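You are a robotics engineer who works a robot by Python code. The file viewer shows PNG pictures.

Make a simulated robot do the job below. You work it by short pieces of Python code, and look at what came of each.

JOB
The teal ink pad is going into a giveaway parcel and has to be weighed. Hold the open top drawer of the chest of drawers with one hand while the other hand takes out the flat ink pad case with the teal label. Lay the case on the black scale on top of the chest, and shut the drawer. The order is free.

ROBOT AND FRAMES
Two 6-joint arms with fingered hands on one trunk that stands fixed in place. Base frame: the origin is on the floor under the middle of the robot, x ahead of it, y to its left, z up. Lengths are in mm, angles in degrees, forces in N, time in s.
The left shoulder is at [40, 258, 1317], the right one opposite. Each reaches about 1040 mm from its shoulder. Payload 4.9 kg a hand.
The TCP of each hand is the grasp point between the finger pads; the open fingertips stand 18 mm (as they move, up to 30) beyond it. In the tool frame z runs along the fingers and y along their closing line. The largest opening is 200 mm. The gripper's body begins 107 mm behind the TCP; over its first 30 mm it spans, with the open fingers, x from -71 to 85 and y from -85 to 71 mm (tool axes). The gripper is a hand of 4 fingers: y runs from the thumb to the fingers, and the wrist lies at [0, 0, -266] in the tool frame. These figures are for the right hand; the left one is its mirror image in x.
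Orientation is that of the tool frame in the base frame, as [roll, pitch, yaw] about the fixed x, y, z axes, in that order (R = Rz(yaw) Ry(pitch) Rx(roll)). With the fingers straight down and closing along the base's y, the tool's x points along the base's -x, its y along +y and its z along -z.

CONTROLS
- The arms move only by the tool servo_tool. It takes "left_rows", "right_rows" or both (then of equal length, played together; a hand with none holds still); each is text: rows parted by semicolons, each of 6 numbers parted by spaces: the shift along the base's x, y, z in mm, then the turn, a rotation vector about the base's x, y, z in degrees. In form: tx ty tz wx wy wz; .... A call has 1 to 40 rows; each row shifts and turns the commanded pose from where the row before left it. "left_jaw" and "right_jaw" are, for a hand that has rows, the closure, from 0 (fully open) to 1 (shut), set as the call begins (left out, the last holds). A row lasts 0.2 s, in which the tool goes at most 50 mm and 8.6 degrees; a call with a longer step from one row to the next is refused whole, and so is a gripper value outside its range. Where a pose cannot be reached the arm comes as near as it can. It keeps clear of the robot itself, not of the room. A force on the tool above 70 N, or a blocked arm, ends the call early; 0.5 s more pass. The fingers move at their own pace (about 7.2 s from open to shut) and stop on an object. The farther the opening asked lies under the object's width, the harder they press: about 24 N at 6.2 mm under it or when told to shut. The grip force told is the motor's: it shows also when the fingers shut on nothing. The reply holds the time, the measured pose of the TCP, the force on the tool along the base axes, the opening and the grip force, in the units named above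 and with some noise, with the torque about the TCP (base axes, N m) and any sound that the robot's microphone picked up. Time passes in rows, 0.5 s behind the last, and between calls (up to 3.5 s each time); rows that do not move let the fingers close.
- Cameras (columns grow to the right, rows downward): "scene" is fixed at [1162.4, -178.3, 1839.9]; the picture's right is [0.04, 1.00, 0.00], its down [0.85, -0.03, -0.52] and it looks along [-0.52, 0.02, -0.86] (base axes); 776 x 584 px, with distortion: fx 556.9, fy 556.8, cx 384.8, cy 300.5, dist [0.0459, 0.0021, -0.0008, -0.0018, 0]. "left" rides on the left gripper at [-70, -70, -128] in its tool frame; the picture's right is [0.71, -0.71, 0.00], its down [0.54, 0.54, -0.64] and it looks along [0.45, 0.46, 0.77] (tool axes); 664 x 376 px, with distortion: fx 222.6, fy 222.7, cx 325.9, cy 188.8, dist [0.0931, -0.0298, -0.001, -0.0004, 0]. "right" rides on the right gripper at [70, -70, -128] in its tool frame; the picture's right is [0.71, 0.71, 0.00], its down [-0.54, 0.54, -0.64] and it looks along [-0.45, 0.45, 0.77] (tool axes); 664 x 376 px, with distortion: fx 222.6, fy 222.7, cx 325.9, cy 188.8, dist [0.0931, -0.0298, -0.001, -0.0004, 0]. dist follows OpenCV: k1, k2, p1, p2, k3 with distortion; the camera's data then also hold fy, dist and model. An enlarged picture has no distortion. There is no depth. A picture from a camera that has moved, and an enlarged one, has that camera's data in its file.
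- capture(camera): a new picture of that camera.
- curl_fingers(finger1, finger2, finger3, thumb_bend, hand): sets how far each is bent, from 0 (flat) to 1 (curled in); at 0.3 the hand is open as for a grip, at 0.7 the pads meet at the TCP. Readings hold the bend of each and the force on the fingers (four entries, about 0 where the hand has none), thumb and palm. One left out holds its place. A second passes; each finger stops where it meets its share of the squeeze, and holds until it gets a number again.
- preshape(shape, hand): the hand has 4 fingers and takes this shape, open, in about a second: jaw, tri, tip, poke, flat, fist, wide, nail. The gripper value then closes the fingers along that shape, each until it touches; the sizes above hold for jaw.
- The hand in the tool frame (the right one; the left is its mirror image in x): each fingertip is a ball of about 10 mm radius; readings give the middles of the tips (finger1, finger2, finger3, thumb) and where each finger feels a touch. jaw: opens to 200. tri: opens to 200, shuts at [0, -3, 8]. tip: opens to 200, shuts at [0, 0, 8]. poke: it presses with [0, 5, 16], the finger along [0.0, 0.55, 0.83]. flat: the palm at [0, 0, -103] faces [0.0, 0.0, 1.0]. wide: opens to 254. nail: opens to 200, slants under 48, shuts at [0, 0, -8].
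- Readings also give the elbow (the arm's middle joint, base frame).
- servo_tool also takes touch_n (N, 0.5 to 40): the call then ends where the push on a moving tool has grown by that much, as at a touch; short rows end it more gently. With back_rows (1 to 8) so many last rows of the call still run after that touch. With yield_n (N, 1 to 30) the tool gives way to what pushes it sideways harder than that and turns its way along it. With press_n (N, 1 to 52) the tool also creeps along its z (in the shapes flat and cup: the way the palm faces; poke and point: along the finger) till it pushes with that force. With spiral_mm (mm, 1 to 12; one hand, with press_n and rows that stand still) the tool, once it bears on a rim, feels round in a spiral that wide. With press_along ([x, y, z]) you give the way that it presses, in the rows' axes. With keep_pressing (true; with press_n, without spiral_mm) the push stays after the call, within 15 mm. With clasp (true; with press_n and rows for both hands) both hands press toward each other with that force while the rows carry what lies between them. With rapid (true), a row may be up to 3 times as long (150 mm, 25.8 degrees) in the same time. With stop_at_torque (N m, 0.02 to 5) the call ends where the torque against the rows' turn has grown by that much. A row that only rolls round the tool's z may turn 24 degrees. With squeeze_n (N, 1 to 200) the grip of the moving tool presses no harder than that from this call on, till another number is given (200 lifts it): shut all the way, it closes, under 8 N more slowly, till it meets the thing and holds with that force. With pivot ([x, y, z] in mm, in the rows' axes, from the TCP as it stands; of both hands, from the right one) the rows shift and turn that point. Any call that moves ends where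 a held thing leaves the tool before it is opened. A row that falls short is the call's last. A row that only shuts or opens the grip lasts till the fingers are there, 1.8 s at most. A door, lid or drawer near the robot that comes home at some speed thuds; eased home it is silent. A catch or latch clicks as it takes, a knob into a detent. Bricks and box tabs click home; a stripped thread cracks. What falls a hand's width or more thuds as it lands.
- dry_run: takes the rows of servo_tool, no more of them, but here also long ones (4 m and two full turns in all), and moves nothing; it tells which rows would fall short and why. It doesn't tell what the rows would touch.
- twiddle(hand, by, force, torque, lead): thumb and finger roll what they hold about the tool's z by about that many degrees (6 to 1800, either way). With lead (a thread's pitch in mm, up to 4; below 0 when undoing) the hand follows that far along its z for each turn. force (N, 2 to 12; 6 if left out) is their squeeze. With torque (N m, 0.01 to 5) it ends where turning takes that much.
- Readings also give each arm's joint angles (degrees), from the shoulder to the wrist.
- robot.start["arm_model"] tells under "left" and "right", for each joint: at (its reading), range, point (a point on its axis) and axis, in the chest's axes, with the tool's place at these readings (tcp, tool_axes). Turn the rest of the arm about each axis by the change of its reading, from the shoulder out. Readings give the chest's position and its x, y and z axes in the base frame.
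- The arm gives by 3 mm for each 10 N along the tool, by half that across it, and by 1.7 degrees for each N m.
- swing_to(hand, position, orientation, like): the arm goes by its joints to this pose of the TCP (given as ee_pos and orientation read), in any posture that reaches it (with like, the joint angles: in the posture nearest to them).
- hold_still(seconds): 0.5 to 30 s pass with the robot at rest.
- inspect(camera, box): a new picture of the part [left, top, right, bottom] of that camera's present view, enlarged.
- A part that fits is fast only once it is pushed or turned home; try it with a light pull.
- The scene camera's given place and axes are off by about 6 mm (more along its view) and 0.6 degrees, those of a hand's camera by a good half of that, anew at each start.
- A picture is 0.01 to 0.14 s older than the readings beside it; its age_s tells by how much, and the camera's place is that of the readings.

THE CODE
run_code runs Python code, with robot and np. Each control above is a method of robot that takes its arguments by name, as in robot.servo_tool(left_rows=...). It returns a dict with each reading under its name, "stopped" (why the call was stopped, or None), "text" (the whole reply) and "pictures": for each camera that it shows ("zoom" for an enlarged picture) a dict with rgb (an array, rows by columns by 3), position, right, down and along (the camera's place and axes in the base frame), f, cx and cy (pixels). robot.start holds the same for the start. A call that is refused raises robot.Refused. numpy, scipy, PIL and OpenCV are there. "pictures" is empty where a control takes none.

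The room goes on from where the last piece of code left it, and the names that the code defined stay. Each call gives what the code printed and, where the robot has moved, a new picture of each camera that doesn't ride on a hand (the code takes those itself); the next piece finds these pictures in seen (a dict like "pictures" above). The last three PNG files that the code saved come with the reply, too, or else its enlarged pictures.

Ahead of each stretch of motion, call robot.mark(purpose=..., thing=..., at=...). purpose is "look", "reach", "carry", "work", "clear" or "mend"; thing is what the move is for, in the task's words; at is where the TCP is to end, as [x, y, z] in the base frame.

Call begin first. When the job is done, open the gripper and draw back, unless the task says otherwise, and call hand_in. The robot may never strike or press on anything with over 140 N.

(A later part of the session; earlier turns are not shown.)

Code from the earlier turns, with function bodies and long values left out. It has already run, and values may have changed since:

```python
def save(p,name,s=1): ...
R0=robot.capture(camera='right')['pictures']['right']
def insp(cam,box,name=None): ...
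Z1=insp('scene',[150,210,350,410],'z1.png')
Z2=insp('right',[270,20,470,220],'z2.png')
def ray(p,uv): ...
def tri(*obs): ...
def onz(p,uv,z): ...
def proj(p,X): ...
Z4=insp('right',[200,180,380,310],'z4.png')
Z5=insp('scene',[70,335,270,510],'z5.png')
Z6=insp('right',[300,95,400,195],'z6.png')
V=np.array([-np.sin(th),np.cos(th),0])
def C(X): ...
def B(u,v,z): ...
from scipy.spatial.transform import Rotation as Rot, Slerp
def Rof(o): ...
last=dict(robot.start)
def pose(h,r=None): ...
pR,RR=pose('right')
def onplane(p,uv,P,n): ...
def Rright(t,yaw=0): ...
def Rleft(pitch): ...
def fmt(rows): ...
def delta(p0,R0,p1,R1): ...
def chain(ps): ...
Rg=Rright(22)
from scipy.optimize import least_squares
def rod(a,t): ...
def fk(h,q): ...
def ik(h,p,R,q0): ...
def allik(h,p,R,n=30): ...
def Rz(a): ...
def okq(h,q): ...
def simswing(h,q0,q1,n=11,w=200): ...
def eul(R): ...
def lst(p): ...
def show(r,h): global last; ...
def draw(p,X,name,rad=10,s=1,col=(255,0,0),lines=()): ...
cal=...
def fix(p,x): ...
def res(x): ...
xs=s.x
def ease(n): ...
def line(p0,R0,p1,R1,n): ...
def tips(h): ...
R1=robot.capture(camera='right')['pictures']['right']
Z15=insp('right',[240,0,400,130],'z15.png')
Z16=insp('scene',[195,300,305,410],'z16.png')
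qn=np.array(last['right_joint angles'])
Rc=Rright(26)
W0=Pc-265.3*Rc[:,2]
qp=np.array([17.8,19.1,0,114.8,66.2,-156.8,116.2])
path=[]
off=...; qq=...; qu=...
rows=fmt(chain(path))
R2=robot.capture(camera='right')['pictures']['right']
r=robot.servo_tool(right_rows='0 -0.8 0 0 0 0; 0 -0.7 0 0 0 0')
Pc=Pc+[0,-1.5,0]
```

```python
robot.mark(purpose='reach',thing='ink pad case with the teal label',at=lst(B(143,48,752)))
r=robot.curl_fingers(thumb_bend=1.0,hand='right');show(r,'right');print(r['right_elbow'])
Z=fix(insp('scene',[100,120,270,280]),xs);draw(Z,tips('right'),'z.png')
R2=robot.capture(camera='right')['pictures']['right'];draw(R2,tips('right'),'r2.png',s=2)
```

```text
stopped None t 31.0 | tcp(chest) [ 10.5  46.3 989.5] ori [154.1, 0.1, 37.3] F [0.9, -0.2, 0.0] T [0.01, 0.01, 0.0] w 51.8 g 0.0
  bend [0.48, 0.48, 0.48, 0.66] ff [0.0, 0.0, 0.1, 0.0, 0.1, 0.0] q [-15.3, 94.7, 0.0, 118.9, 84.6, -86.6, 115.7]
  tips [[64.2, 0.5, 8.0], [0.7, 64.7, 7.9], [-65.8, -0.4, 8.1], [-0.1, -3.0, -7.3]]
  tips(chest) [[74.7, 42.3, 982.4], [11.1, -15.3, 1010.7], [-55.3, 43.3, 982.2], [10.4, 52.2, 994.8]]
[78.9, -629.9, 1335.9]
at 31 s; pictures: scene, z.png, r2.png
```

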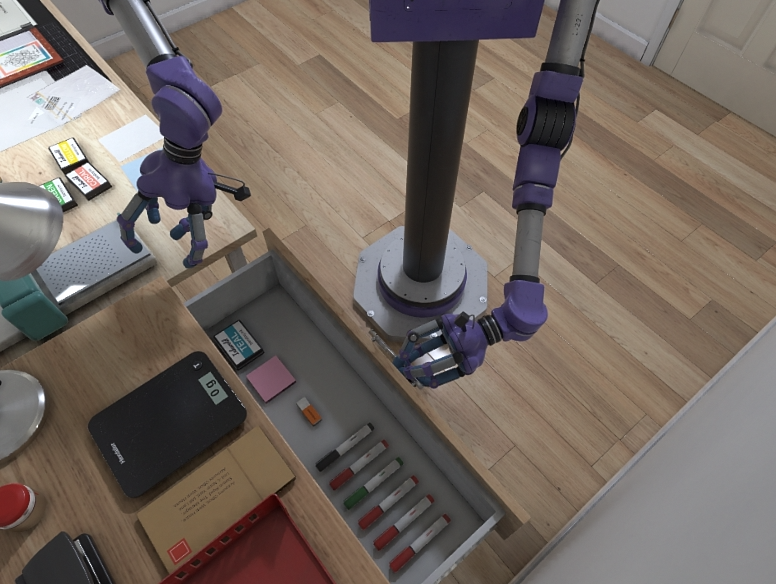

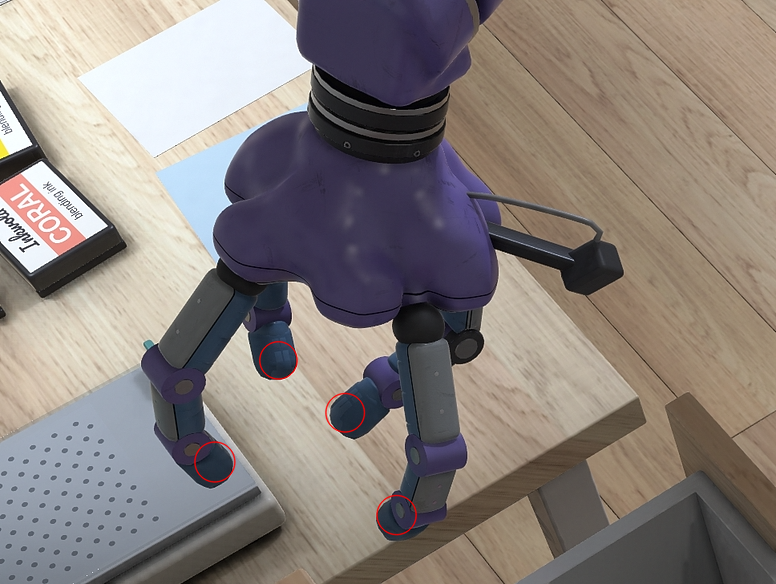

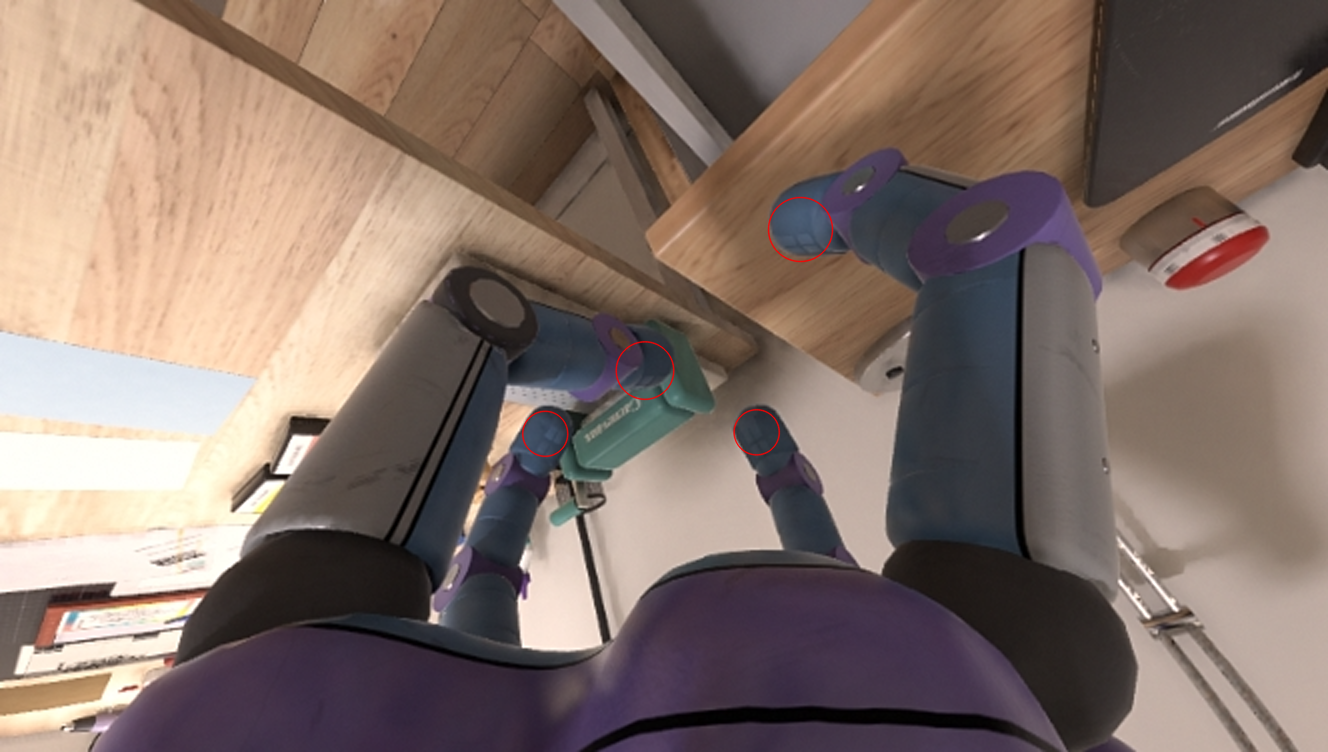

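```python
for d in (2,3,5,8): print(d,robot.dry_run(right_rows=f'0 -{d} 0 0 0 0')['text'].split('\n')[0])
robot.mark(purpose='mend',thing='right elbow, which stayed up on the way to the ink pad case',at=lst(Pc+[0,-3,0]))
r=robot.servo_tool(right_rows='0 -1.5 0 0 0 0; 0 -1.5 0 0 0 0');show(r,'right');print(r['text']);Pc=Pc+[0,-3,0]
print(Pc)
```

```text
2 every row is in reach
3 every row is in reach
5 every row is in reach
8 right hand would fall short: row 1 (row 1: the arm can't take that pose from this posture; short by 6.0 mm and 0.0 degrees; no clear posture reaches the last pose from here; it does with the tool turned by [12.0, 9.0, 0.0] degrees about the base axes)
stopped None t 32.1 | tcp(chest) [  8.8  43.3 989.7] ori [154.1, 0.0, 37.3] F [-0.2, 1.1, 0.2] T [0.01, -0.02, -0.03] w 77.1 g 0.1
  bend [0.48, 0.48, 0.48, 1.0] ff [0.1, 0.0, 0.0, 0.1, 0.0, 0.0] q [-14.6, 93.3, 0.0, 118.7, 84.5, -87.8, 115.2]
  tips [[64.2, 0.5, 8.0], [0.7, 64.7, 7.9], [-65.8, -0.4, 8.1], [-0.4, 33.7, -46.0]]
  tips(chest) [[73.0, 39.2, 982.7], [9.4, -18.4, 1010.9], [-57.0, 40.2, 982.2], [8.4, 33.0, 1045.8]]
clock: 32.1
left_ee_pos: [697.9, -129.4, 787.0]
left_orientation: [-107.0, 43.7, -172.6]
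left_force: [7.4, -8.6, 0.2]
left_torque: [-0.1, 0.02, 0.01]
left_width: 13.5
left_gripper_force: 14.0
left_shape: jaw
left_bend: [0.71, 0.7, 0.69, 0.67]
left_finger forces: [11.8, 9.3, 13.6, 0.0, 13.3, 0.0]
left_fingertips: [[-6.1, 0.0, 5.6], [-0.5, 10.6, 6.0], [14.8, 1.9, 5.9], [-0.1, -13.9, 5.5]]
left_touch: [[-4.0, -1.2, 1.1], [-1.7, 10.5, -2.5], [11.4, -3.4, 1.7], [3.7, -9.9, 3.1]]
left_joint angles: [32.4, -11.3, 0.0, 34.3, 97.7, -68.6, 44.9]
left_elbow: [264.9, 185.3, 1027.5]
right_ee_pos: [499.1, -563.3, 989.7]
right_orientation: [154.1, 0.0, 37.3]
right_force: [-0.2, 1.1, 0.2]
right_torque: [0.01, -0.02, -0.03]
right_width: 77.1
right_gripper_force: 0.1
right_shape: fingers
right_bend: [0.48, 0.48, 0.48, 1.0]
right_finger forces: [0.1, 0.0, 0.0, 0.1, 0.0, 0.0]
right_fingertips: [[64.2, 0.5, 8.0], [0.7, 64.7, 7.9], [-65.8, -0.4, 8.1], [-0.4, 33.7, -46.0]]
right_joint angles: [-14.6, 93.3, 0.0, 118.7, 84.5, -87.8, 115.2]
right_elbow: [77.1, -628.9, 1330.8]
right joints allow a turn about the tool's z of: [0.0, 0.0]
chest position: [1.5, -0.3, 1316.7]
chest axes: [[1.0, 0.0, -0.0004], [0.0, 1.0, 0.0003], [0.0004, -0.0003, 1.0]]
[ 497.7 -563.   990. ]
at 32 s; pictures: scene
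```

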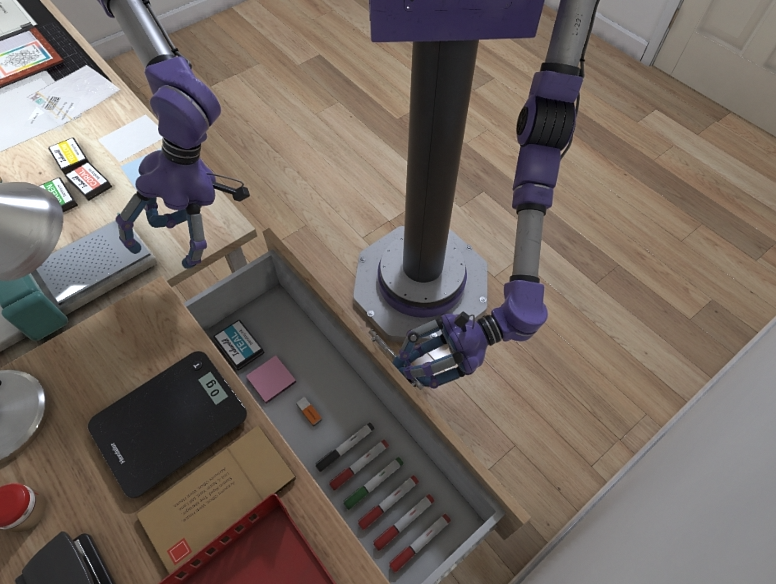

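```python
qn=np.array(last['right_joint angles']);p,R,pts=fk('right',qn);print(p,pose('right')[0],pts[5])
print(fk('right',[-16.4, 96.8, 0.0, 119.1, 84.8, -84.5, 116.2])[0],B(10.6,47.8,989.5))
print(fk('right',[-35.9, 147.9, 0.0, 117.7, 89.8, -34.9, 126.1])[0],[560.5, -439.3, 987.8])
print(fk('left',last['left_joint angles'])[0],pose('left')[0])
print(robot.dry_run(right_rows=fmt(chain([(Pc,Rc),(Pc+[0,3,0],Rc),(Pc+[0,6,0],Rc),(Pc+[0,15,0],Rc),(B(145,110,990),Rc),(B(141,54,766),Rg)])))['text'])
print(robot.dry_run(right_rows='0 0 0 0 0 0')['text'],tips('right'))
qs=np.array([-12.8,90,0,118.7,84.3,-91.3,115])
for dq in ([0,0,0,0,0,0,0],[-2,0,0,0,0,15,0],[-2,-10,0,0,0,15,0],[0,-10,0,0,0,0,0],[0,-20,0,0,0,0,0]):
    p,R,pts=fk('right',qs+dq);print(dq,C(p),C(pts[5]),eul(R))
```

```text
[ 498.1 -561.3  989.2] [ 499.1 -563.3  989.7] [ 427.6 -468.5 1228. ]
[ 497.7 -557.3  989.4] [ 497.8 -558.6  989.5]
[ 560.  -438.1  988.6] [560.5, -439.3, 987.8]
[ 698.4 -128.1  787.1] [ 697.9 -129.4  787. ]
every row is in reach
right fingertips at the last pose, as now bent (base frame): [[651.0, -437.0, 759.0], [636.0, -525.0, 783.0], [547.0, -517.0, 759.0], [606.0, -485.0, 822.0]]
every row is in reach
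right fingertips at the last pose, as now bent (base frame): [[551.0, -526.0, 983.0], [535.0, -612.0, 1011.0], [447.0, -606.0, 983.0], [504.0, -571.0, 1047.0]] [[ 552.6 -527.5  982.7]
 [ 537.  -611.9 1010.9]
 [ 448.7 -605.7  982.2]
 [ 505.  -571.7 1045.8]]
[0, 0, 0, 0, 0, 0, 0] [  8.7  45.2 989.7] [   9.3  161.7 1228.4] [153.95626683430973, 0.03132832143720677, 37.18227672733891]
[-2, 0, 0, 0, 0, 15, 0] [ 55.   74.5 969.4] [   6.6  163.7 1214.9] [160.91773602716242, -12.09581857065446, 34.64120943580998]
[-2, -10, 0, 0, 0, 15, 0] [ 71.6 113.4 930.2] [   1.2  172.  1179.6] [169.36378547349983, -17.269441241826577, 29.933581425122373]
[0, -10, 0, 0, 0, 0, 0] [ 25.7  85.4 941.4] [   4.8  169.2 1192.7] [161.86359012375786, -5.692021606820754, 34.56936721127705]
[0, -20, 0, 0, 0, 0, 0] [ 48.9 131.  901.1] [   4.3  181.5 1158.1] [170.139319657508, -10.991520973613826, 31.14406187813131]
at 32 s; pictures: scene
```

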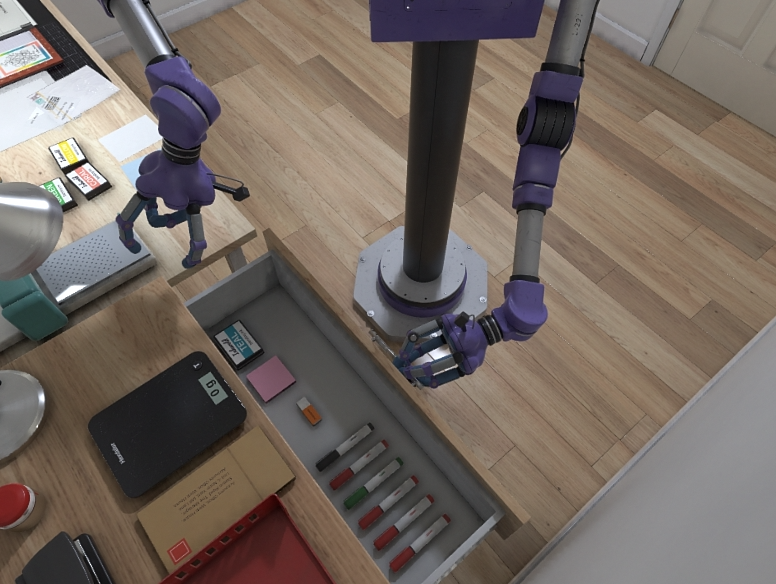

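```python
path=[fk('right',qn+np.array([0.5,-15,0,0,0,0,0])*s)[:2] for s in ease(6)]
p,R=path[-1];print(C(p),[lst(C(p+R@np.array(t))) for t in last['right_fingertips']])
rows=fmt(chain(path));t=robot.dry_run(right_rows=rows)['text'];print(t)
if 'every row' in t:
    robot.mark(purpose='mend',thing='right elbow, which stayed up on the way to the ink pad case',at=lst(p))
    r=robot.servo_tool(right_rows=rows);show(r,'right');print(r['right_elbow'])
```

```text
[ 35.5 103.9 923.8] [[99.7, 96.2, 926.0], [29.7, 39.5, 932.2], [-28.2, 107.4, 905.9], [25.4, 83.4, 976.0]]
right hand would fall short: row 2 (row 2: the arm can't take that pose from this posture; short by 16.0 mm and 3.0 degrees; another posture of the arm reaches the last pose)
right fingertips at the last pose, as now bent (base frame): [[539.0, -467.0, 927.0], [517.0, -556.0, 933.0], [430.0, -537.0, 907.0], [488.0, -523.0, 978.0]]
at 32 s; pictures: scene
```

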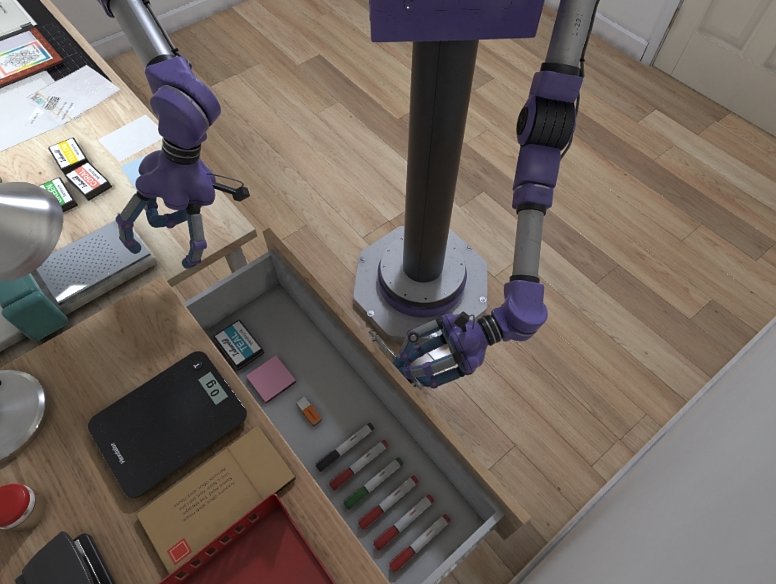

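```python
for off in ([1,0,0],[1.4,0.5,0],[1.4,1,0],[1.4,1.5,0],[1.4,2,0],[1.4,3,0]):
    ch=chain(path);ch[0][:3]+=off
    end=(Pc+off+path[-1][0]-path[0][0],path[-1][1]@path[0][1].T@Rc)
    print(off,robot.dry_run(right_rows=fmt(ch+chain([end,(B(141,115,900),Rg),(B(141,54,766),Rg)])))['text'].split('\n')[0])
```

```text
[1, 0, 0] every row is in reach
[1.4, 0.5, 0] every row is in reach
[1.4, 1, 0] every row is in reach
[1.4, 1.5, 0] every row is in reach
[1.4, 2, 0] every row is in reach
[1.4, 3, 0] every row is in reach
at 32 s; pictures: scene
```

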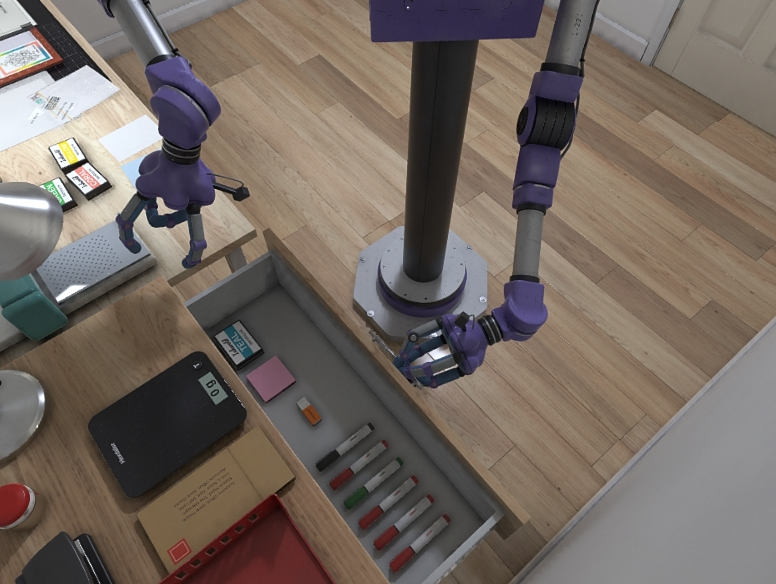

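```python
off=np.array([1.4,0.5,0]);ch=chain(path);ch[0][:3]+=off
end=(Pc+off+path[-1][0]-path[0][0],path[-1][1]@path[0][1].T@Rc)
robot.mark(purpose='mend',thing='right elbow, which stayed up on the way to the ink pad case',at=lst(end[0]))
r=robot.servo_tool(right_rows=fmt(ch));show(r,'right');print(r['right_elbow']);Pc,Rc=end;print(C(Pc),eul(Rc))
R3=robot.capture(camera='right')['pictures']['right'];draw(R3,tips('right'),'r2.png',s=2)
```

```text
stopped None t 33.8 | tcp(chest) [ 36.  102.  925.6] ori [165.5, -8.8, 32.8] F [-0.9, 0.2, 0.4] T [0.05, 0.01, -0.01] w 77.8 g 0.1
  bend [0.48, 0.48, 0.48, 1.0] ff [0.0, 0.0, 0.1, 0.0, 0.0, 0.0] q [-14.5, 79.5, 0.0, 118.6, 84.7, -86.8, 115.1]
  tips [[64.2, 0.5, 8.0], [0.7, 64.7, 7.9], [-65.8, -0.4, 8.1], [-0.3, 34.0, -47.4]]
  tips(chest) [[100.2, 94.4, 927.9], [30.2, 37.7, 934.2], [-27.8, 105.5, 907.7], [25.7, 81.7, 979.3]]
[56.2, -624.6, 1244.3]
[ 35.5 102.4 924.6] [165.62694738052772, -8.787829445367555, 32.765032426278225]
at 34 s; pictures: scene, r2.png
```

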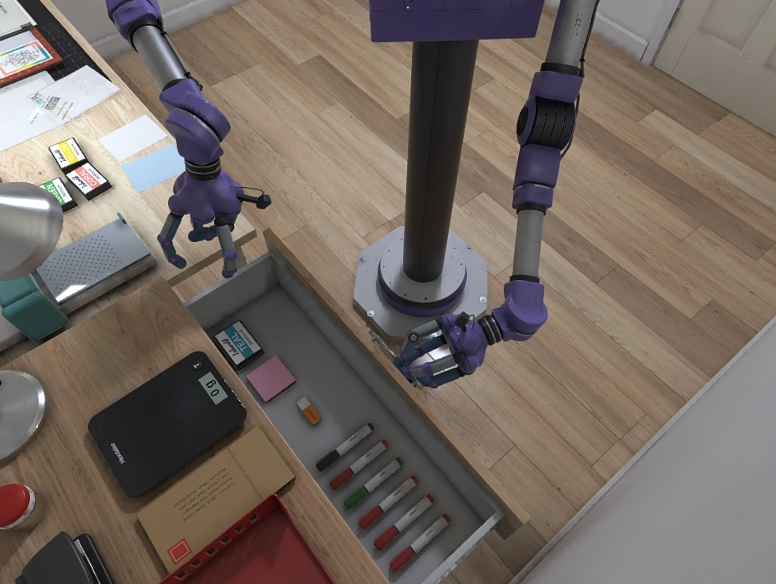

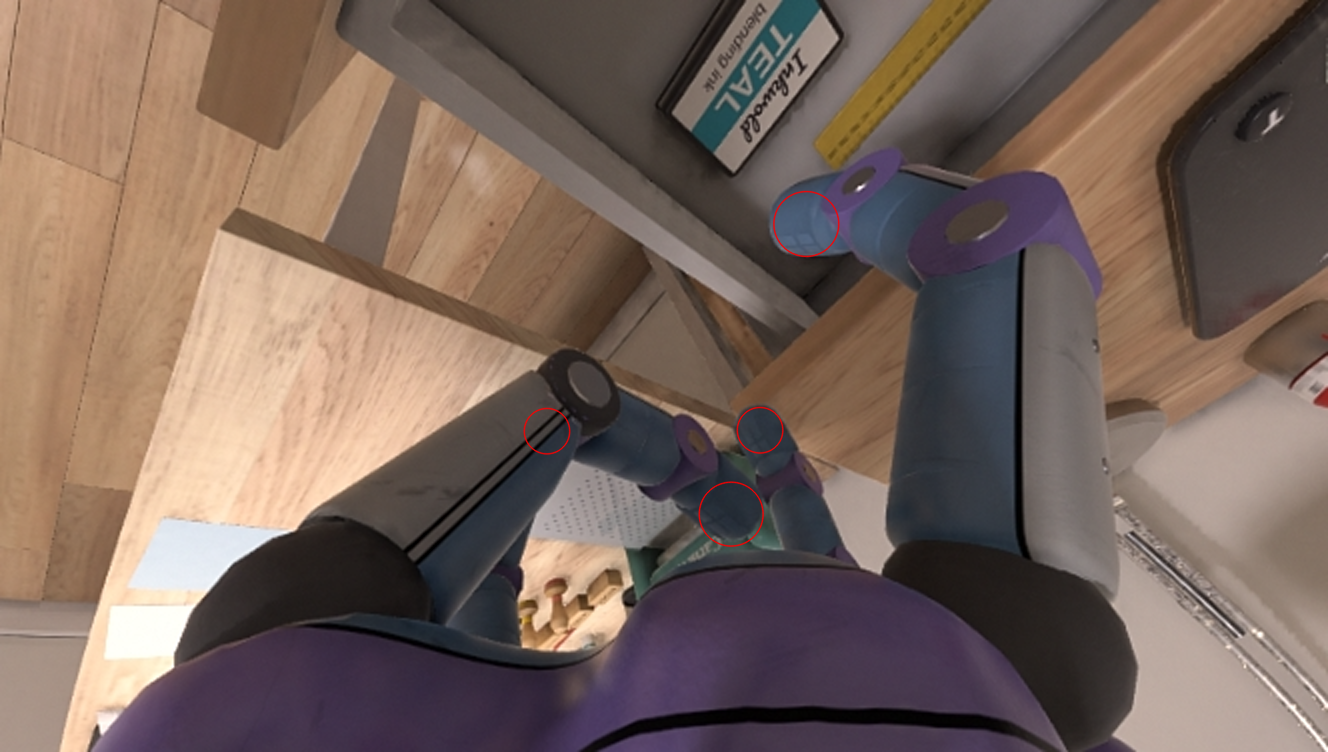

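```python
Z17=insp('right',[300,0,460,110],'z17.png')
Z16f=fix(Z16,xs)
obs={'l1':[(Z16f,(326,111)),(Z6,(325,70)),(Z15,(169,232)),(R3,(335.3,55.5))],
'l2':[(Z16f,(442,257)),(Z6,(360,202)),(Z15,(296,80))],
'l3':[(Z16f,(315,343)),(Z6,(267,227)),(Z15,(373,175)),(R3,(419.5,18))],
'l4':[(Z16f,(201,192)),(Z6,(223,102)),(Z15,(256,301)),(R3,(366,85.8))],
'pink4':[(Z16f,(364,402)),(Z6,(283,252)),(Z15,(404,114))]}
for n,o in obs.items():
    X,e=tri(*o);X2,e2=tri(*o[1:]);print(n,C(X),e,'| hand only',C(X2),e2)
```

```text
l1 [100.3  73.8 752.8] [0.1, 1.7, 2.8, 1.1] | hand only [100.4  73.8 752.7] [1.7, 2.8, 1.1]
l2 [188.2  73.6 753.4] [0.8, 2.0, 2.4] | hand only [187.9  73.3 753.8] [2.2, 2.2]
l3 [187.6  13.9 751.9] [0.5, 1.4, 2.6, 1.0] | hand only [187.5  13.8 752.1] [1.5, 2.5, 1.1]
l4 [100.2  14.1 752.2] [0.4, 1.5, 3.0, 1.8] | hand only [100.3  14.2 752.1] [1.4, 3.0, 1.7]
pink4 [216.6  16.4 740.9] [0.2, 1.9, 2.0] | hand only [216.5  16.3 740.8] [1.9, 1.9]
at 34 s; pictures: z17.png
```

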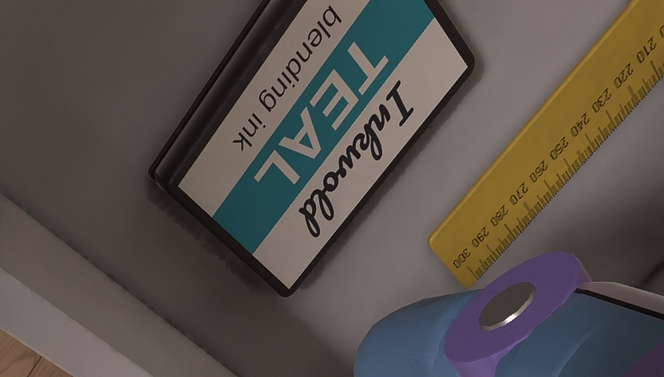

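```python
p,R=pose('right')
for uv,yy in [((978/2,222/2),-13),((858/2,180/2),-11)]:
    print((onplane(R3,uv,p+yy*R[:,1],R[:,1])-p)@R)
for uv in [(1060/2,185/2),(910/2,258/2),(903/2,155/2),(826/2,215/2)]:
    print('rim',(onplane(R3,uv,p-13*R[:,1],R[:,1])-p)@R)
for uv,yy in [((1025/2,203/2),-13),((981/2,91/2),-11)]:
    print('open',(onplane(R0,uv,pR+yy*RR[:,1],RR[:,1])-pR)@RR)
for uv in [(590/2,381/2),(697/2,441/2)]:
    print('thumb',(onplane(R3,uv,p+12*R[:,0],R[:,0])-p)@R)
Z18=fix(insp('scene',[140,165,290,290]),xs)
grid=[[p+R@np.array([x,0,z]) for z in (-120,10)] for x in (60,80,100)]+[[p+R@np.array([0,x,z]) for z in (-120,10)] for x in (60,80,100)]+[[p+R@np.array([0,x,z]) for x in (60,100)] for z in (-120,-100,-80,-60,-40,-20,0)]
draw(Z18,tips('right'),'z.png',lines=grid,s=2)
Z1f=fix(Z1,xs)
print('box corner',C(tri((Z1f,(446,131)),(Z2,(444,122)))[0]))
for z in (845,850): print('wall',z,[C(onz(R3,(a/2,b/2),z)) for a,b in [(392,22),(800,326),(338,35),(782,352)]],C(onz(Z1f,(205,283),z)))
print('chest corner',C(tri((Z1f,(135,194)),(Z2,(174,153)),(R3,(729/2,404/2)),(R1,(572/2,404/2)))[0]))
Z19=insp('right',[340,20,620,240],'z19.png')
```

```text
[ 84.9 -13.  -55.2]
[ 78.9 -11.  -14.2]
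rim [ 93.8 -13.  -58.5]
rim [ 75.2 -13.  -53.1]
rim [ 86.9 -13.  -22.2]
rim [ 69.5 -13.  -21.6]
open [ 92.  -13.  -58.8]
open [105.4 -11.  -19. ]
thumb [ 12.  -32.7 -49.8]
thumb [ 12.    4.9 -44.1]
box corner [ 60.4 204.2 845.3]
wall 845 [array([ 61.6, 201.9, 845. ]), array([ 59.6, -38.4, 845. ]), array([ 49. , 212.4, 845. ]), array([ 39., -45., 845.])] [ 62.8  -0.4 845. ]
wall 850 [array([ 62.4, 201.7, 850. ]), array([ 60.5, -32.4, 850. ]), array([ 50.2, 212. , 850. ]), array([ 40.4, -38.9, 850. ])] [ 66.4  -0.7 850. ]
chest corner [  4.3  -4.  883.9]
at 34 s; pictures: z.png, z19.png
```

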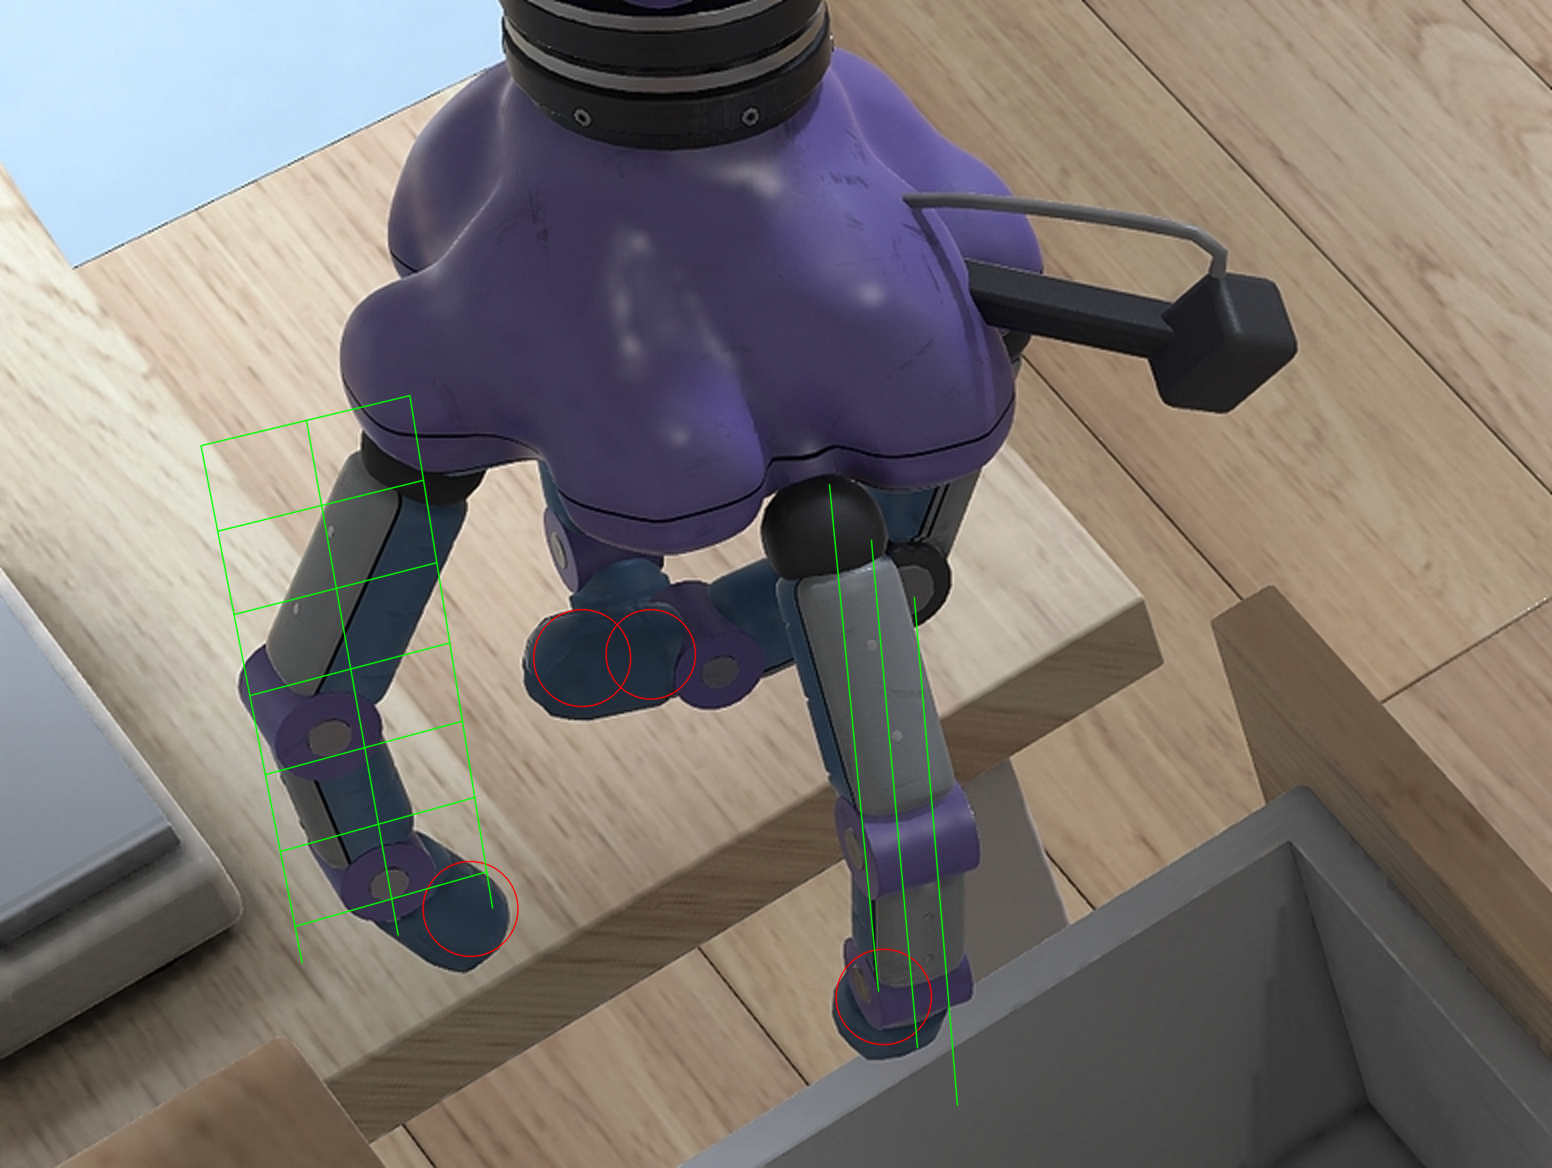

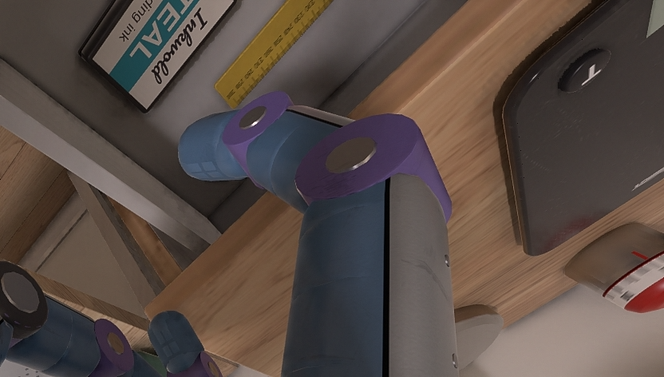

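```python
from scipy.interpolate import PchipInterpolator
def spline(way,n,wts=None):
    P=np.array([w[0] for w in way]);R0_=way[0][1]
    rv=np.array([Rot.from_matrix(w[1]@R0_.T).as_rotvec(degrees=True) for w in way])
    d=np.linalg.norm(np.diff(P,axis=0),axis=1)+3*np.linalg.norm(np.diff(rv,axis=0),axis=1) if wts is None else np.array(wts,float)
    t=np.r_[0,np.cumsum(d)]/d.sum();f=PchipInterpolator(t,np.c_[np.array([C(x) for x in P]),rv])
    return [(B(*f(s)[:3]),Rot.from_rotvec(f(s)[3:],degrees=True).as_matrix()@R0_) for s in ease(n)]
def handsph(r1,r2,r3):
    S=[]
    for nm,r,d in (('f1',r1,np.array([1,0,0.])),('f2',r2,np.array([0,1,0.])),('f3',r3,np.array([-1,0,0.]))):
        k1=(np.interp(r,[10,35,65,90,110],[62,75,85,90,92]),np.interp(r,[10,65,110],[-48,-55,-59]))
        k2=(np.interp(r,[10,35,65,90,110],[33,55,79,95,105]),np.interp(r,[10,65,110],[-9,-14,-19]))
        pts=[(57,-112),k1,k2,(r,8)]
        for (a,b),rad in zip(zip(pts[:-1],pts[1:]),(12,11,10)):
            for s in np.linspace(0,1,6): S.append((nm,d*(a[0]+(b[0]-a[0])*s)+[0,0,a[1]+(b[1]-a[1])*s],rad))
        S.append(('body',d*55+[0,0,-122],17))
    S+= [('cam',np.array([74,-74,-135.]),16),('th',np.array([0,-33,-50.]),12),('th',np.array([0,5,-44.]),11),('body',np.array([0,-55,-122.]),17)]
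    return S
boxes={'top':([0,-450,872],[800,-3,896]),'side':([48,-200,730],[61,217,848]),'boxfront':([48,204,730],[760,217,848]),'panel':([14,217,690],[790,235,873]),'scale':([204,-245,896],[372,-25,919]),'floor':([48,-200,720],[760,217,732])}
def clear(path,S,skip=()):
    out={}
    for i,(p,R) in enumerate(path):
        for nm,c,rad in S:
            X=C(p+R@c)
            for b,(lo,hi) in boxes.items():
                d=np.linalg.norm(X-np.clip(X,lo,hi))-rad
                if d<25 and d<out.get((nm,b),(1e9,))[0]: out[(nm,b)]=(round(d,1),i)
    return out
Rg=Rright(20)
def G(u,v,z,R=None):
    R=Rg if R is None else R
    return (B(u,v,z)-R@np.array([-32,0,8.]),R)
path=spline([(Pc,Rc),G(95,92,915),G(144,84,872)],14)
print(clear(path,handsph(30,52,94)))
p2=spline([G(144,84,872),G(144,78,800),G(144,66,770),G(144,44,744)],14);print(clear(p2,handsph(30,52,94)))
qq=np.array(last['right_joint angles'])
for w in path: qq,e=ik('right',*w,qq);print(qq,round(e,1))
t=robot.dry_run(right_rows=fmt(chain(path)+chain(p2)))['text'];print(t)
```

```text
{('f3', 'side'): (np.float64(21.9), 14), ('f2', 'top'): (np.float64(24.2), 14)}
{('f2', 'top'): (np.float64(8.5), 9), ('f3', 'side'): (np.float64(7.0), 6), ('cam', 'panel'): (np.float64(15.7), 9), ('cam', 'boxfront'): (np.float64(18.1), 11), ('f1', 'floor'): (np.float64(2.0), 14), ('f3', 'floor'): (np.float64(2.0), 14), ('f2', 'floor'): (np.float64(19.8), 14), ('body', 'top'): (np.float64(22.8), 14)}
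[-14.1  78.7   0.  118.5  84.7 -87.4 115. ] 0.0
[-12.   74.8   0.  118.4  84.3 -91.9 114.9] 0.0
[  -7.9   67.2    0.   118.    83.3 -101.1  114.9] 0.0
[  -3.6   58.9    0.   117.4   81.9 -111.2  114.9] 0.0
[   0.5   50.8    0.   116.4   79.8 -120.8  114.8] 0.0
[   4.2   43.4    0.   115.1   77.2 -128.9  114.2] 0.0
[   7.4   36.9    0.   113.4   73.9 -135.   113. ] 0.0
[  10.1   31.6    0.   111.6   70.3 -138.8  111.3] 0.0
[  12.5   27.4    0.   109.6   66.8 -140.6  109.4] 0.0
[  14.4   24.2    0.   107.6   63.4 -140.6  107.5] 0.0
[  15.6   21.5    0.   105.2   58.8 -138.4  104.4] 0.0
[  16.3   19.3    0.   102.7   54.2 -135.3  101.2] 0.0
[  16.9   17.6    0.   100.6   50.6 -132.5   98.7] 0.0
[  17.3   16.7    0.    99.2   48.3 -130.7   97.2] 0.0
[  17.4   16.3    0.    98.7   47.6 -130.1   96.7] 0.0
every row is in reach
right fingertips at the last pose, as now bent (base frame): [[683.0, -422.0, 744.0], [669.0, -510.0, 766.0], [579.0, -501.0, 744.0], [639.0, -471.0, 808.0]]
at 34 s; pictures: scene
```

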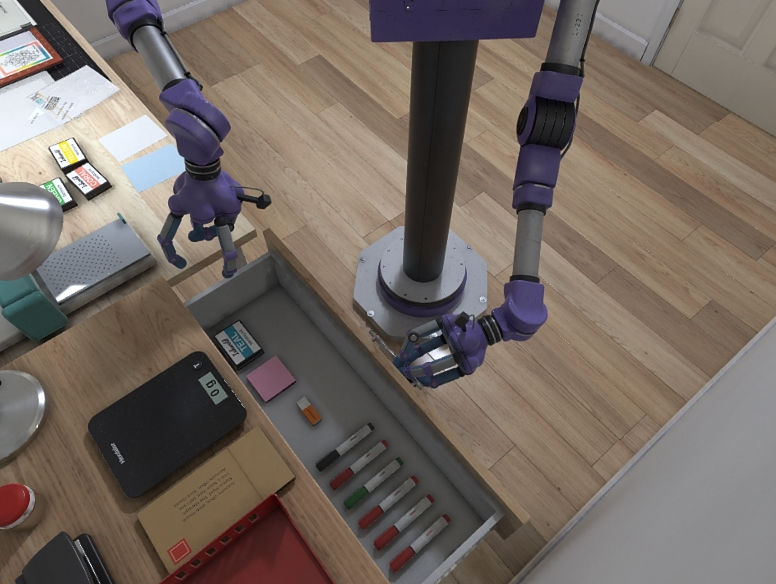

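```python
robot.mark(purpose='reach',thing='ink pad case with the teal label',at=lst(G(144,44,744)[0]))
r=robot.curl_fingers(finger1=0.62,finger2=0.54,finger3=0.364,hand='right');show(r,'right')
path=spline([(Pc,Rc),G(95,92,915),G(146,84,872)],16)
r=robot.servo_tool(right_rows=fmt(chain(path)));show(r,'right');Pc,Rc=path[-1];print(C(Pc),eul(Rc))
R4=robot.capture(camera='right')['pictures']['right'];T4=tips('right');draw(R4,T4,'r2.png',s=2)
Z20=insp('right',[220,50,440,215]);draw(Z20,T4,'z20.png',s=2)
Z21=insp('scene',[160,220,360,400]);draw(fix(Z21,xs),T4,'z21.png')
```

```text
stopped None t 35.2 | tcp(chest) [ 35.9 102.1 925.6] ori [165.5, -8.8, 32.8] F [-0.2, 0.3, 0.5] T [0.0, -0.01, 0.0] w 61.0 g 0.2
  bend [0.59, 0.54, 0.36, 1.0] ff [0.1, 0.0, 0.0, 0.0, 0.0, 0.0] q [-14.5, 79.5, 0.0, 118.6, 84.7, -86.7, 115.1]
  tips [[35.7, 0.7, 10.0], [0.5, 50.0, 8.0], [-94.1, 0.5, 8.7], [-0.3, 34.0, -47.4]]
  tips(chest) [[72.2, 96.0, 921.7], [31.6, 51.9, 930.4], [-55.8, 106.8, 903.0], [25.6, 81.8, 979.3]]
stopped None t 38.9 | tcp(chest) [176.4  85.3 878.4] ori [160.1, -0.2, 37.2] F [-0.3, 0.3, -0.5] T [0.03, 0.02, 0.0] w 58.7 g 0.0
  bend [0.62, 0.54, 0.36, 0.99] ff [0.1, 0.1, 0.1, 0.1, 0.1, 0.0] q [17.4, 16.1, 0.0, 98.5, 47.2, -129.7, 96.5]
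  tips [[30.0, 0.0, 8.9], [0.5, 50.0, 8.0], [-94.1, 0.5, 8.7], [0.2, 33.8, -49.1]]
  tips(chest) [[206.4, 82.2, 870.1], [176.7, 35.6, 887.9], [82.3, 82.2, 870.1], [176.3, 70.2, 936.1]]
[178.   86.7 879.5] [160.00000000000003, -1.2722218725854067e-14, 37.4]
at 39 s; pictures: scene, r2.png, z20.png, z21.png
```

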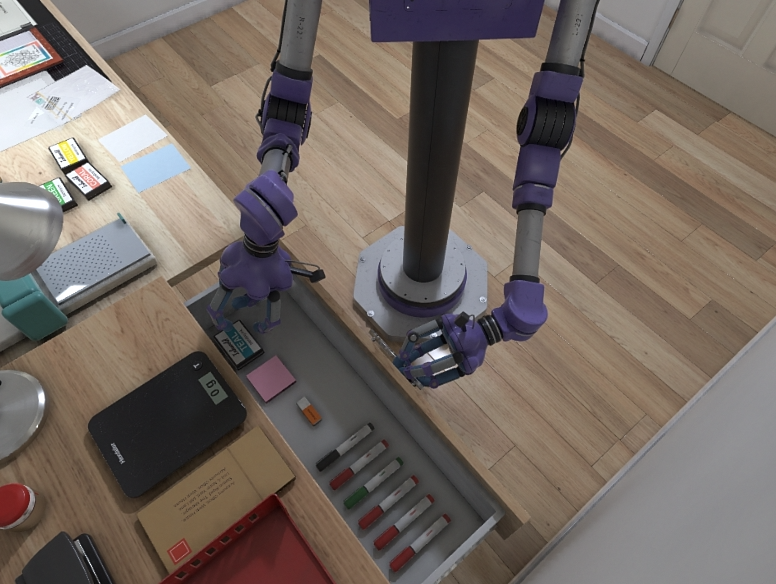

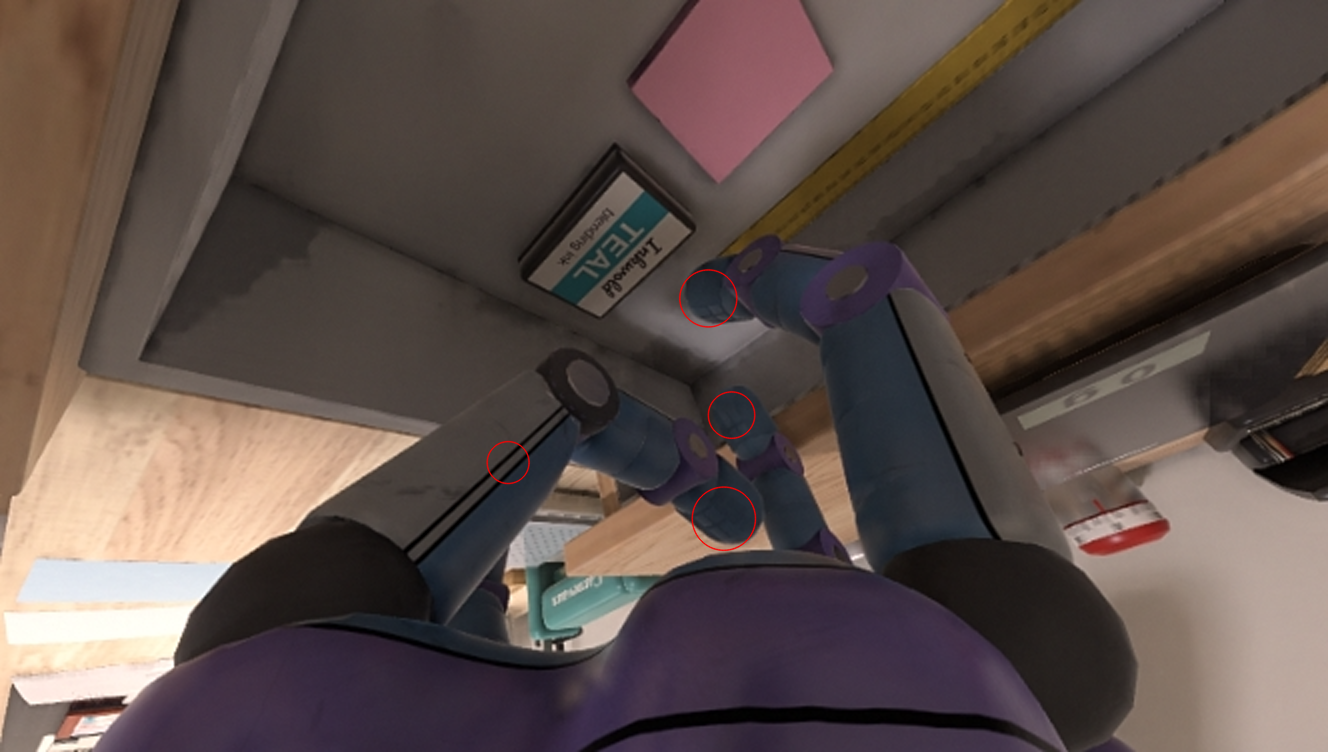

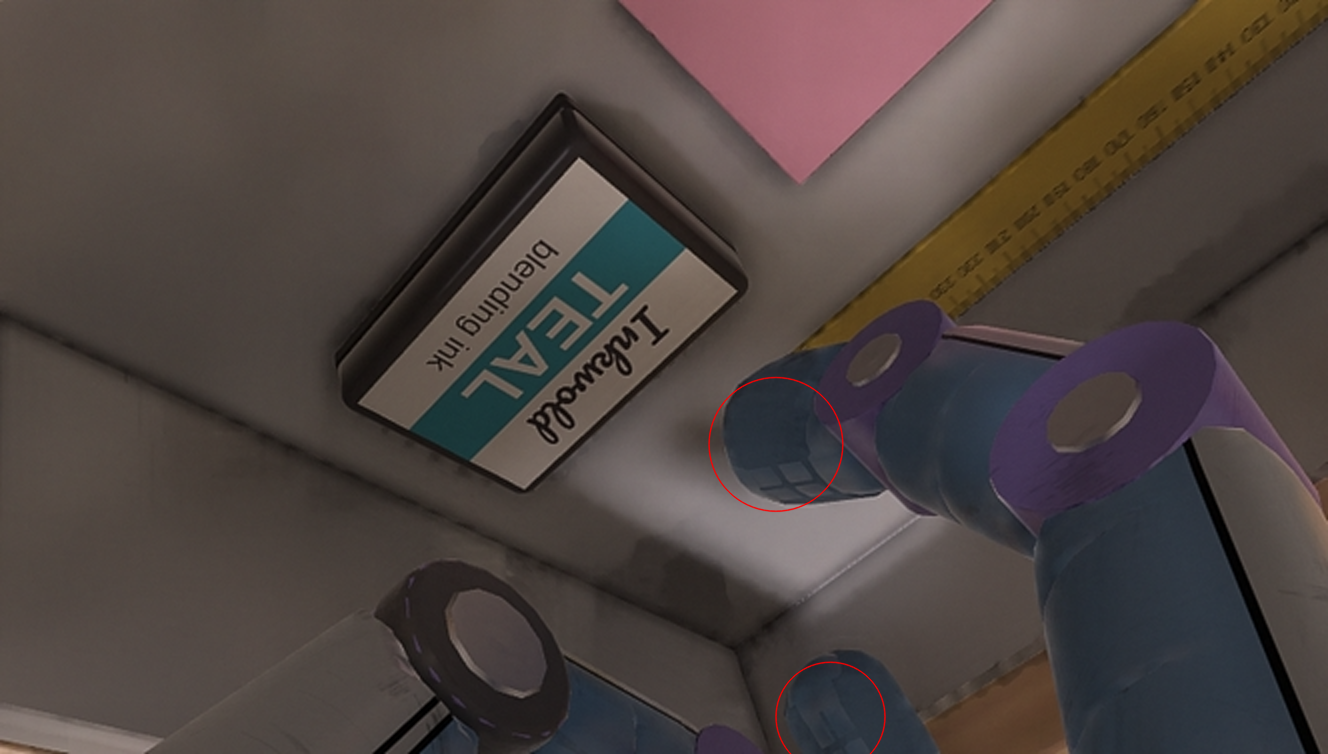

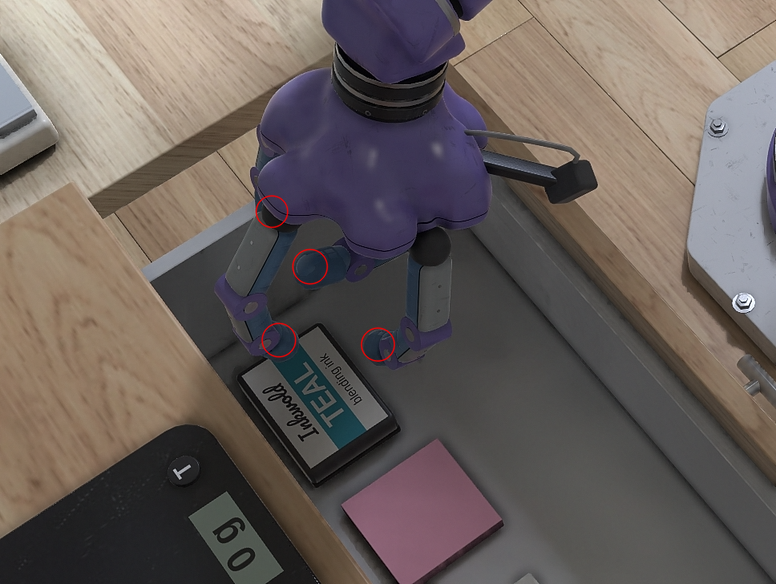

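```python
def fixh(p,x):
    q=dict(p);M=np.stack([p['right'],p['down'],p['along']],1);M2=M@Rot.from_rotvec(x[:3],degrees=True).as_matrix()
    q['right'],q['down'],q['along']=M2.T;q['position']=p['position']+M@x[3:];return q
h2=lambda a,b:((a+.5)/2-.5,(b+.5)/2-.5)
obs={'l1':[(Z16,(326,111)),(Z6,(325,70)),(Z15,(169,232)),(Z17,(179,186)),(Z20,h2(358,403))],
'l2':[(Z16,(442,257)),(Z6,(360,202)),(Z15,(296,80)),(Z20,h2(580,157))],
'l3':[(Z16,(315,343)),(Z6,(267,227)),(Z15,(373,175)),(Z17,(468,66)),(Z20,h2(738,291))],
'l4':[(Z16,(201,192)),(Z6,(223,102)),(Z15,(256,301)),(Z17,(289,289)),(Z20,h2(524,489))],
'pink4':[(Z16,(364,402)),(Z6,(283,252)),(Z15,(404,114)),(Z20,h2(801,185))],
'pink1':[(Z16,(522,293)),(Z6,(396,222)),(R4,h2(631,89))],
'pink3':[(Z16,(470,542)),(Z6,(312,336)),(R4,h2(834,69))],
'boxcorner':[(Z1,(446,131)),(Z2,(444,122)),(R4,h2(139,360))],
'floorcorner':[(Z1,(470,215)),(R4,h2(232,177))],
'd1':[(Z5,(513,123)),(Z4,(419,155)),(R4,h2(1019,410))],
'd2':[(Z5,(574,205)),(Z4,(443,204)),(R4,h2(1211,332))],
'T':[(Z5,(471,101)),(Z4,(389,139)),(R3,h2(1271,121))]}
names=list(obs);isS=lambda p:p['position'][2]>1800
X0=np.array([tri(*obs[n])[0] for n in names])
calh=[(Z20,T4[0],h2(786,438)),(Z20,T4[1],h2(837,707))]
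def res(x):
    xs_,xh_=x[:6],x[6:12];X=x[12:].reshape(-1,3);o=[xs_[:3]/.4,xs_[3:]/4,xh_[:3]/.25,xh_[3:]/2]
    def e(p,Xp,uv,sg):
        q=fix(p,xs_) if isS(p) else fixh(p,xh_);d=(Xp-q['position'])@q['along']
        return (proj(q,Xp)[0]-uv)*d/p['f']/sg
    for n,Xp in zip(names,X):
        for p,uv in obs[n]: o.append(e(p,Xp,uv,1.0))
    for p,Xp,uv in cal: o.append(e(p,Xp,uv,1.5))
    for p,Xp,uv in calh: o.append(e(p,Xp,uv,1.0))
    return np.concatenate(o)
s=least_squares(res,np.r_[xs,np.zeros(6),X0.ravel()],loss='soft_l1');xs2,xh=s.x[:6],s.x[6:12]
print(xs2.round(2).tolist(),xh.round(2).tolist(),np.sqrt(np.mean(s.fun**2)),np.abs(s.fun).max())
for n,X in zip(names,s.x[12:].reshape(-1,3)): print(n,C(X))
Zh=fixh(Z20,xh);R4h=fixh(R4,xh)
for z in (730,732,734): print(z,[C(onz(Zh,h2(*uv),z)) for uv in [(562,92),(334,358),(2,316),(737,650)]],[C(onz(fix(Z16,xs2),uv,z)) for uv in [(462,281),(322,375)]])
for z in (893,896): print('top edge',z,C(onz(fix(Z1,xs2),(300,425),z)))
print('edge',[C(onplane(R4h,h2(*uv),B(0,-3,0),V)) for uv in [(565,541),(566,572),(945,305),(1327,82),(985,372)]])
```

```text
[-0.09, -0.17, 0.05, 2.13, -0.5, -2.04] [-0.07, 0.06, -0.04, -2.04, 1.12, -4.44] 0.5102897118667966 2.220070431348764
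l1 [ 99.5  73.9 752.1]
l2 [187.9  73.8 752.6]
l3 [187.6  13.7 751.9]
l4 [ 99.4  13.8 752.1]
pink4 [216.5  16.2 740.7]
pink1 [216.3  92.2 740.8]
pink3 [292.3  16.2 740. ]
boxcorner [ 60.1 204.4 844.2]
floorcorner [ 59.2 203.4 729.7]
d1 [259.9 -39.2 918.1]
d2 [319.  -39.7 919.9]
T [233.6 -51.6 920.6]
730 [array([190.7,  76.3, 730. ]), array([ 94.4,  76.1, 730. ]), array([ 59.2, 148.3, 730. ]), array([  59.3, -155.2,  730. ])] [array([190.5,  77.2, 730. ]), array([189.9,  10.1, 730. ])]
732 [array([191.1,  77.2, 732. ]), array([ 95.6,  77.1, 732. ]), array([ 60.7, 148.7, 732. ]), array([  60.8, -152.4,  732. ])] [array([191.5,  77. , 732. ]), array([191.,  10., 732.])]
734 [array([191.6,  78.2, 734. ]), array([ 96.8,  78. , 734. ]), array([ 62.2, 149.1, 734. ]), array([  62.3, -149.5,  734. ])] [array([192.6,  76.7, 734. ]), array([192. ,   9.9, 734. ])]
top edge 893 [228.8  -8.3 893. ]
top edge 896 [230.6  -8.5 896. ]
edge [array([  9.9,  -3. , 879.3]), array([  7.2,  -3. , 898.1]), array([263.6,  -3. , 877.7]), array([373.5,  -3. , 881.4]), array([258.8,  -3. , 909.5])]
at 39 s; pictures: none, as the robot has not moved
```

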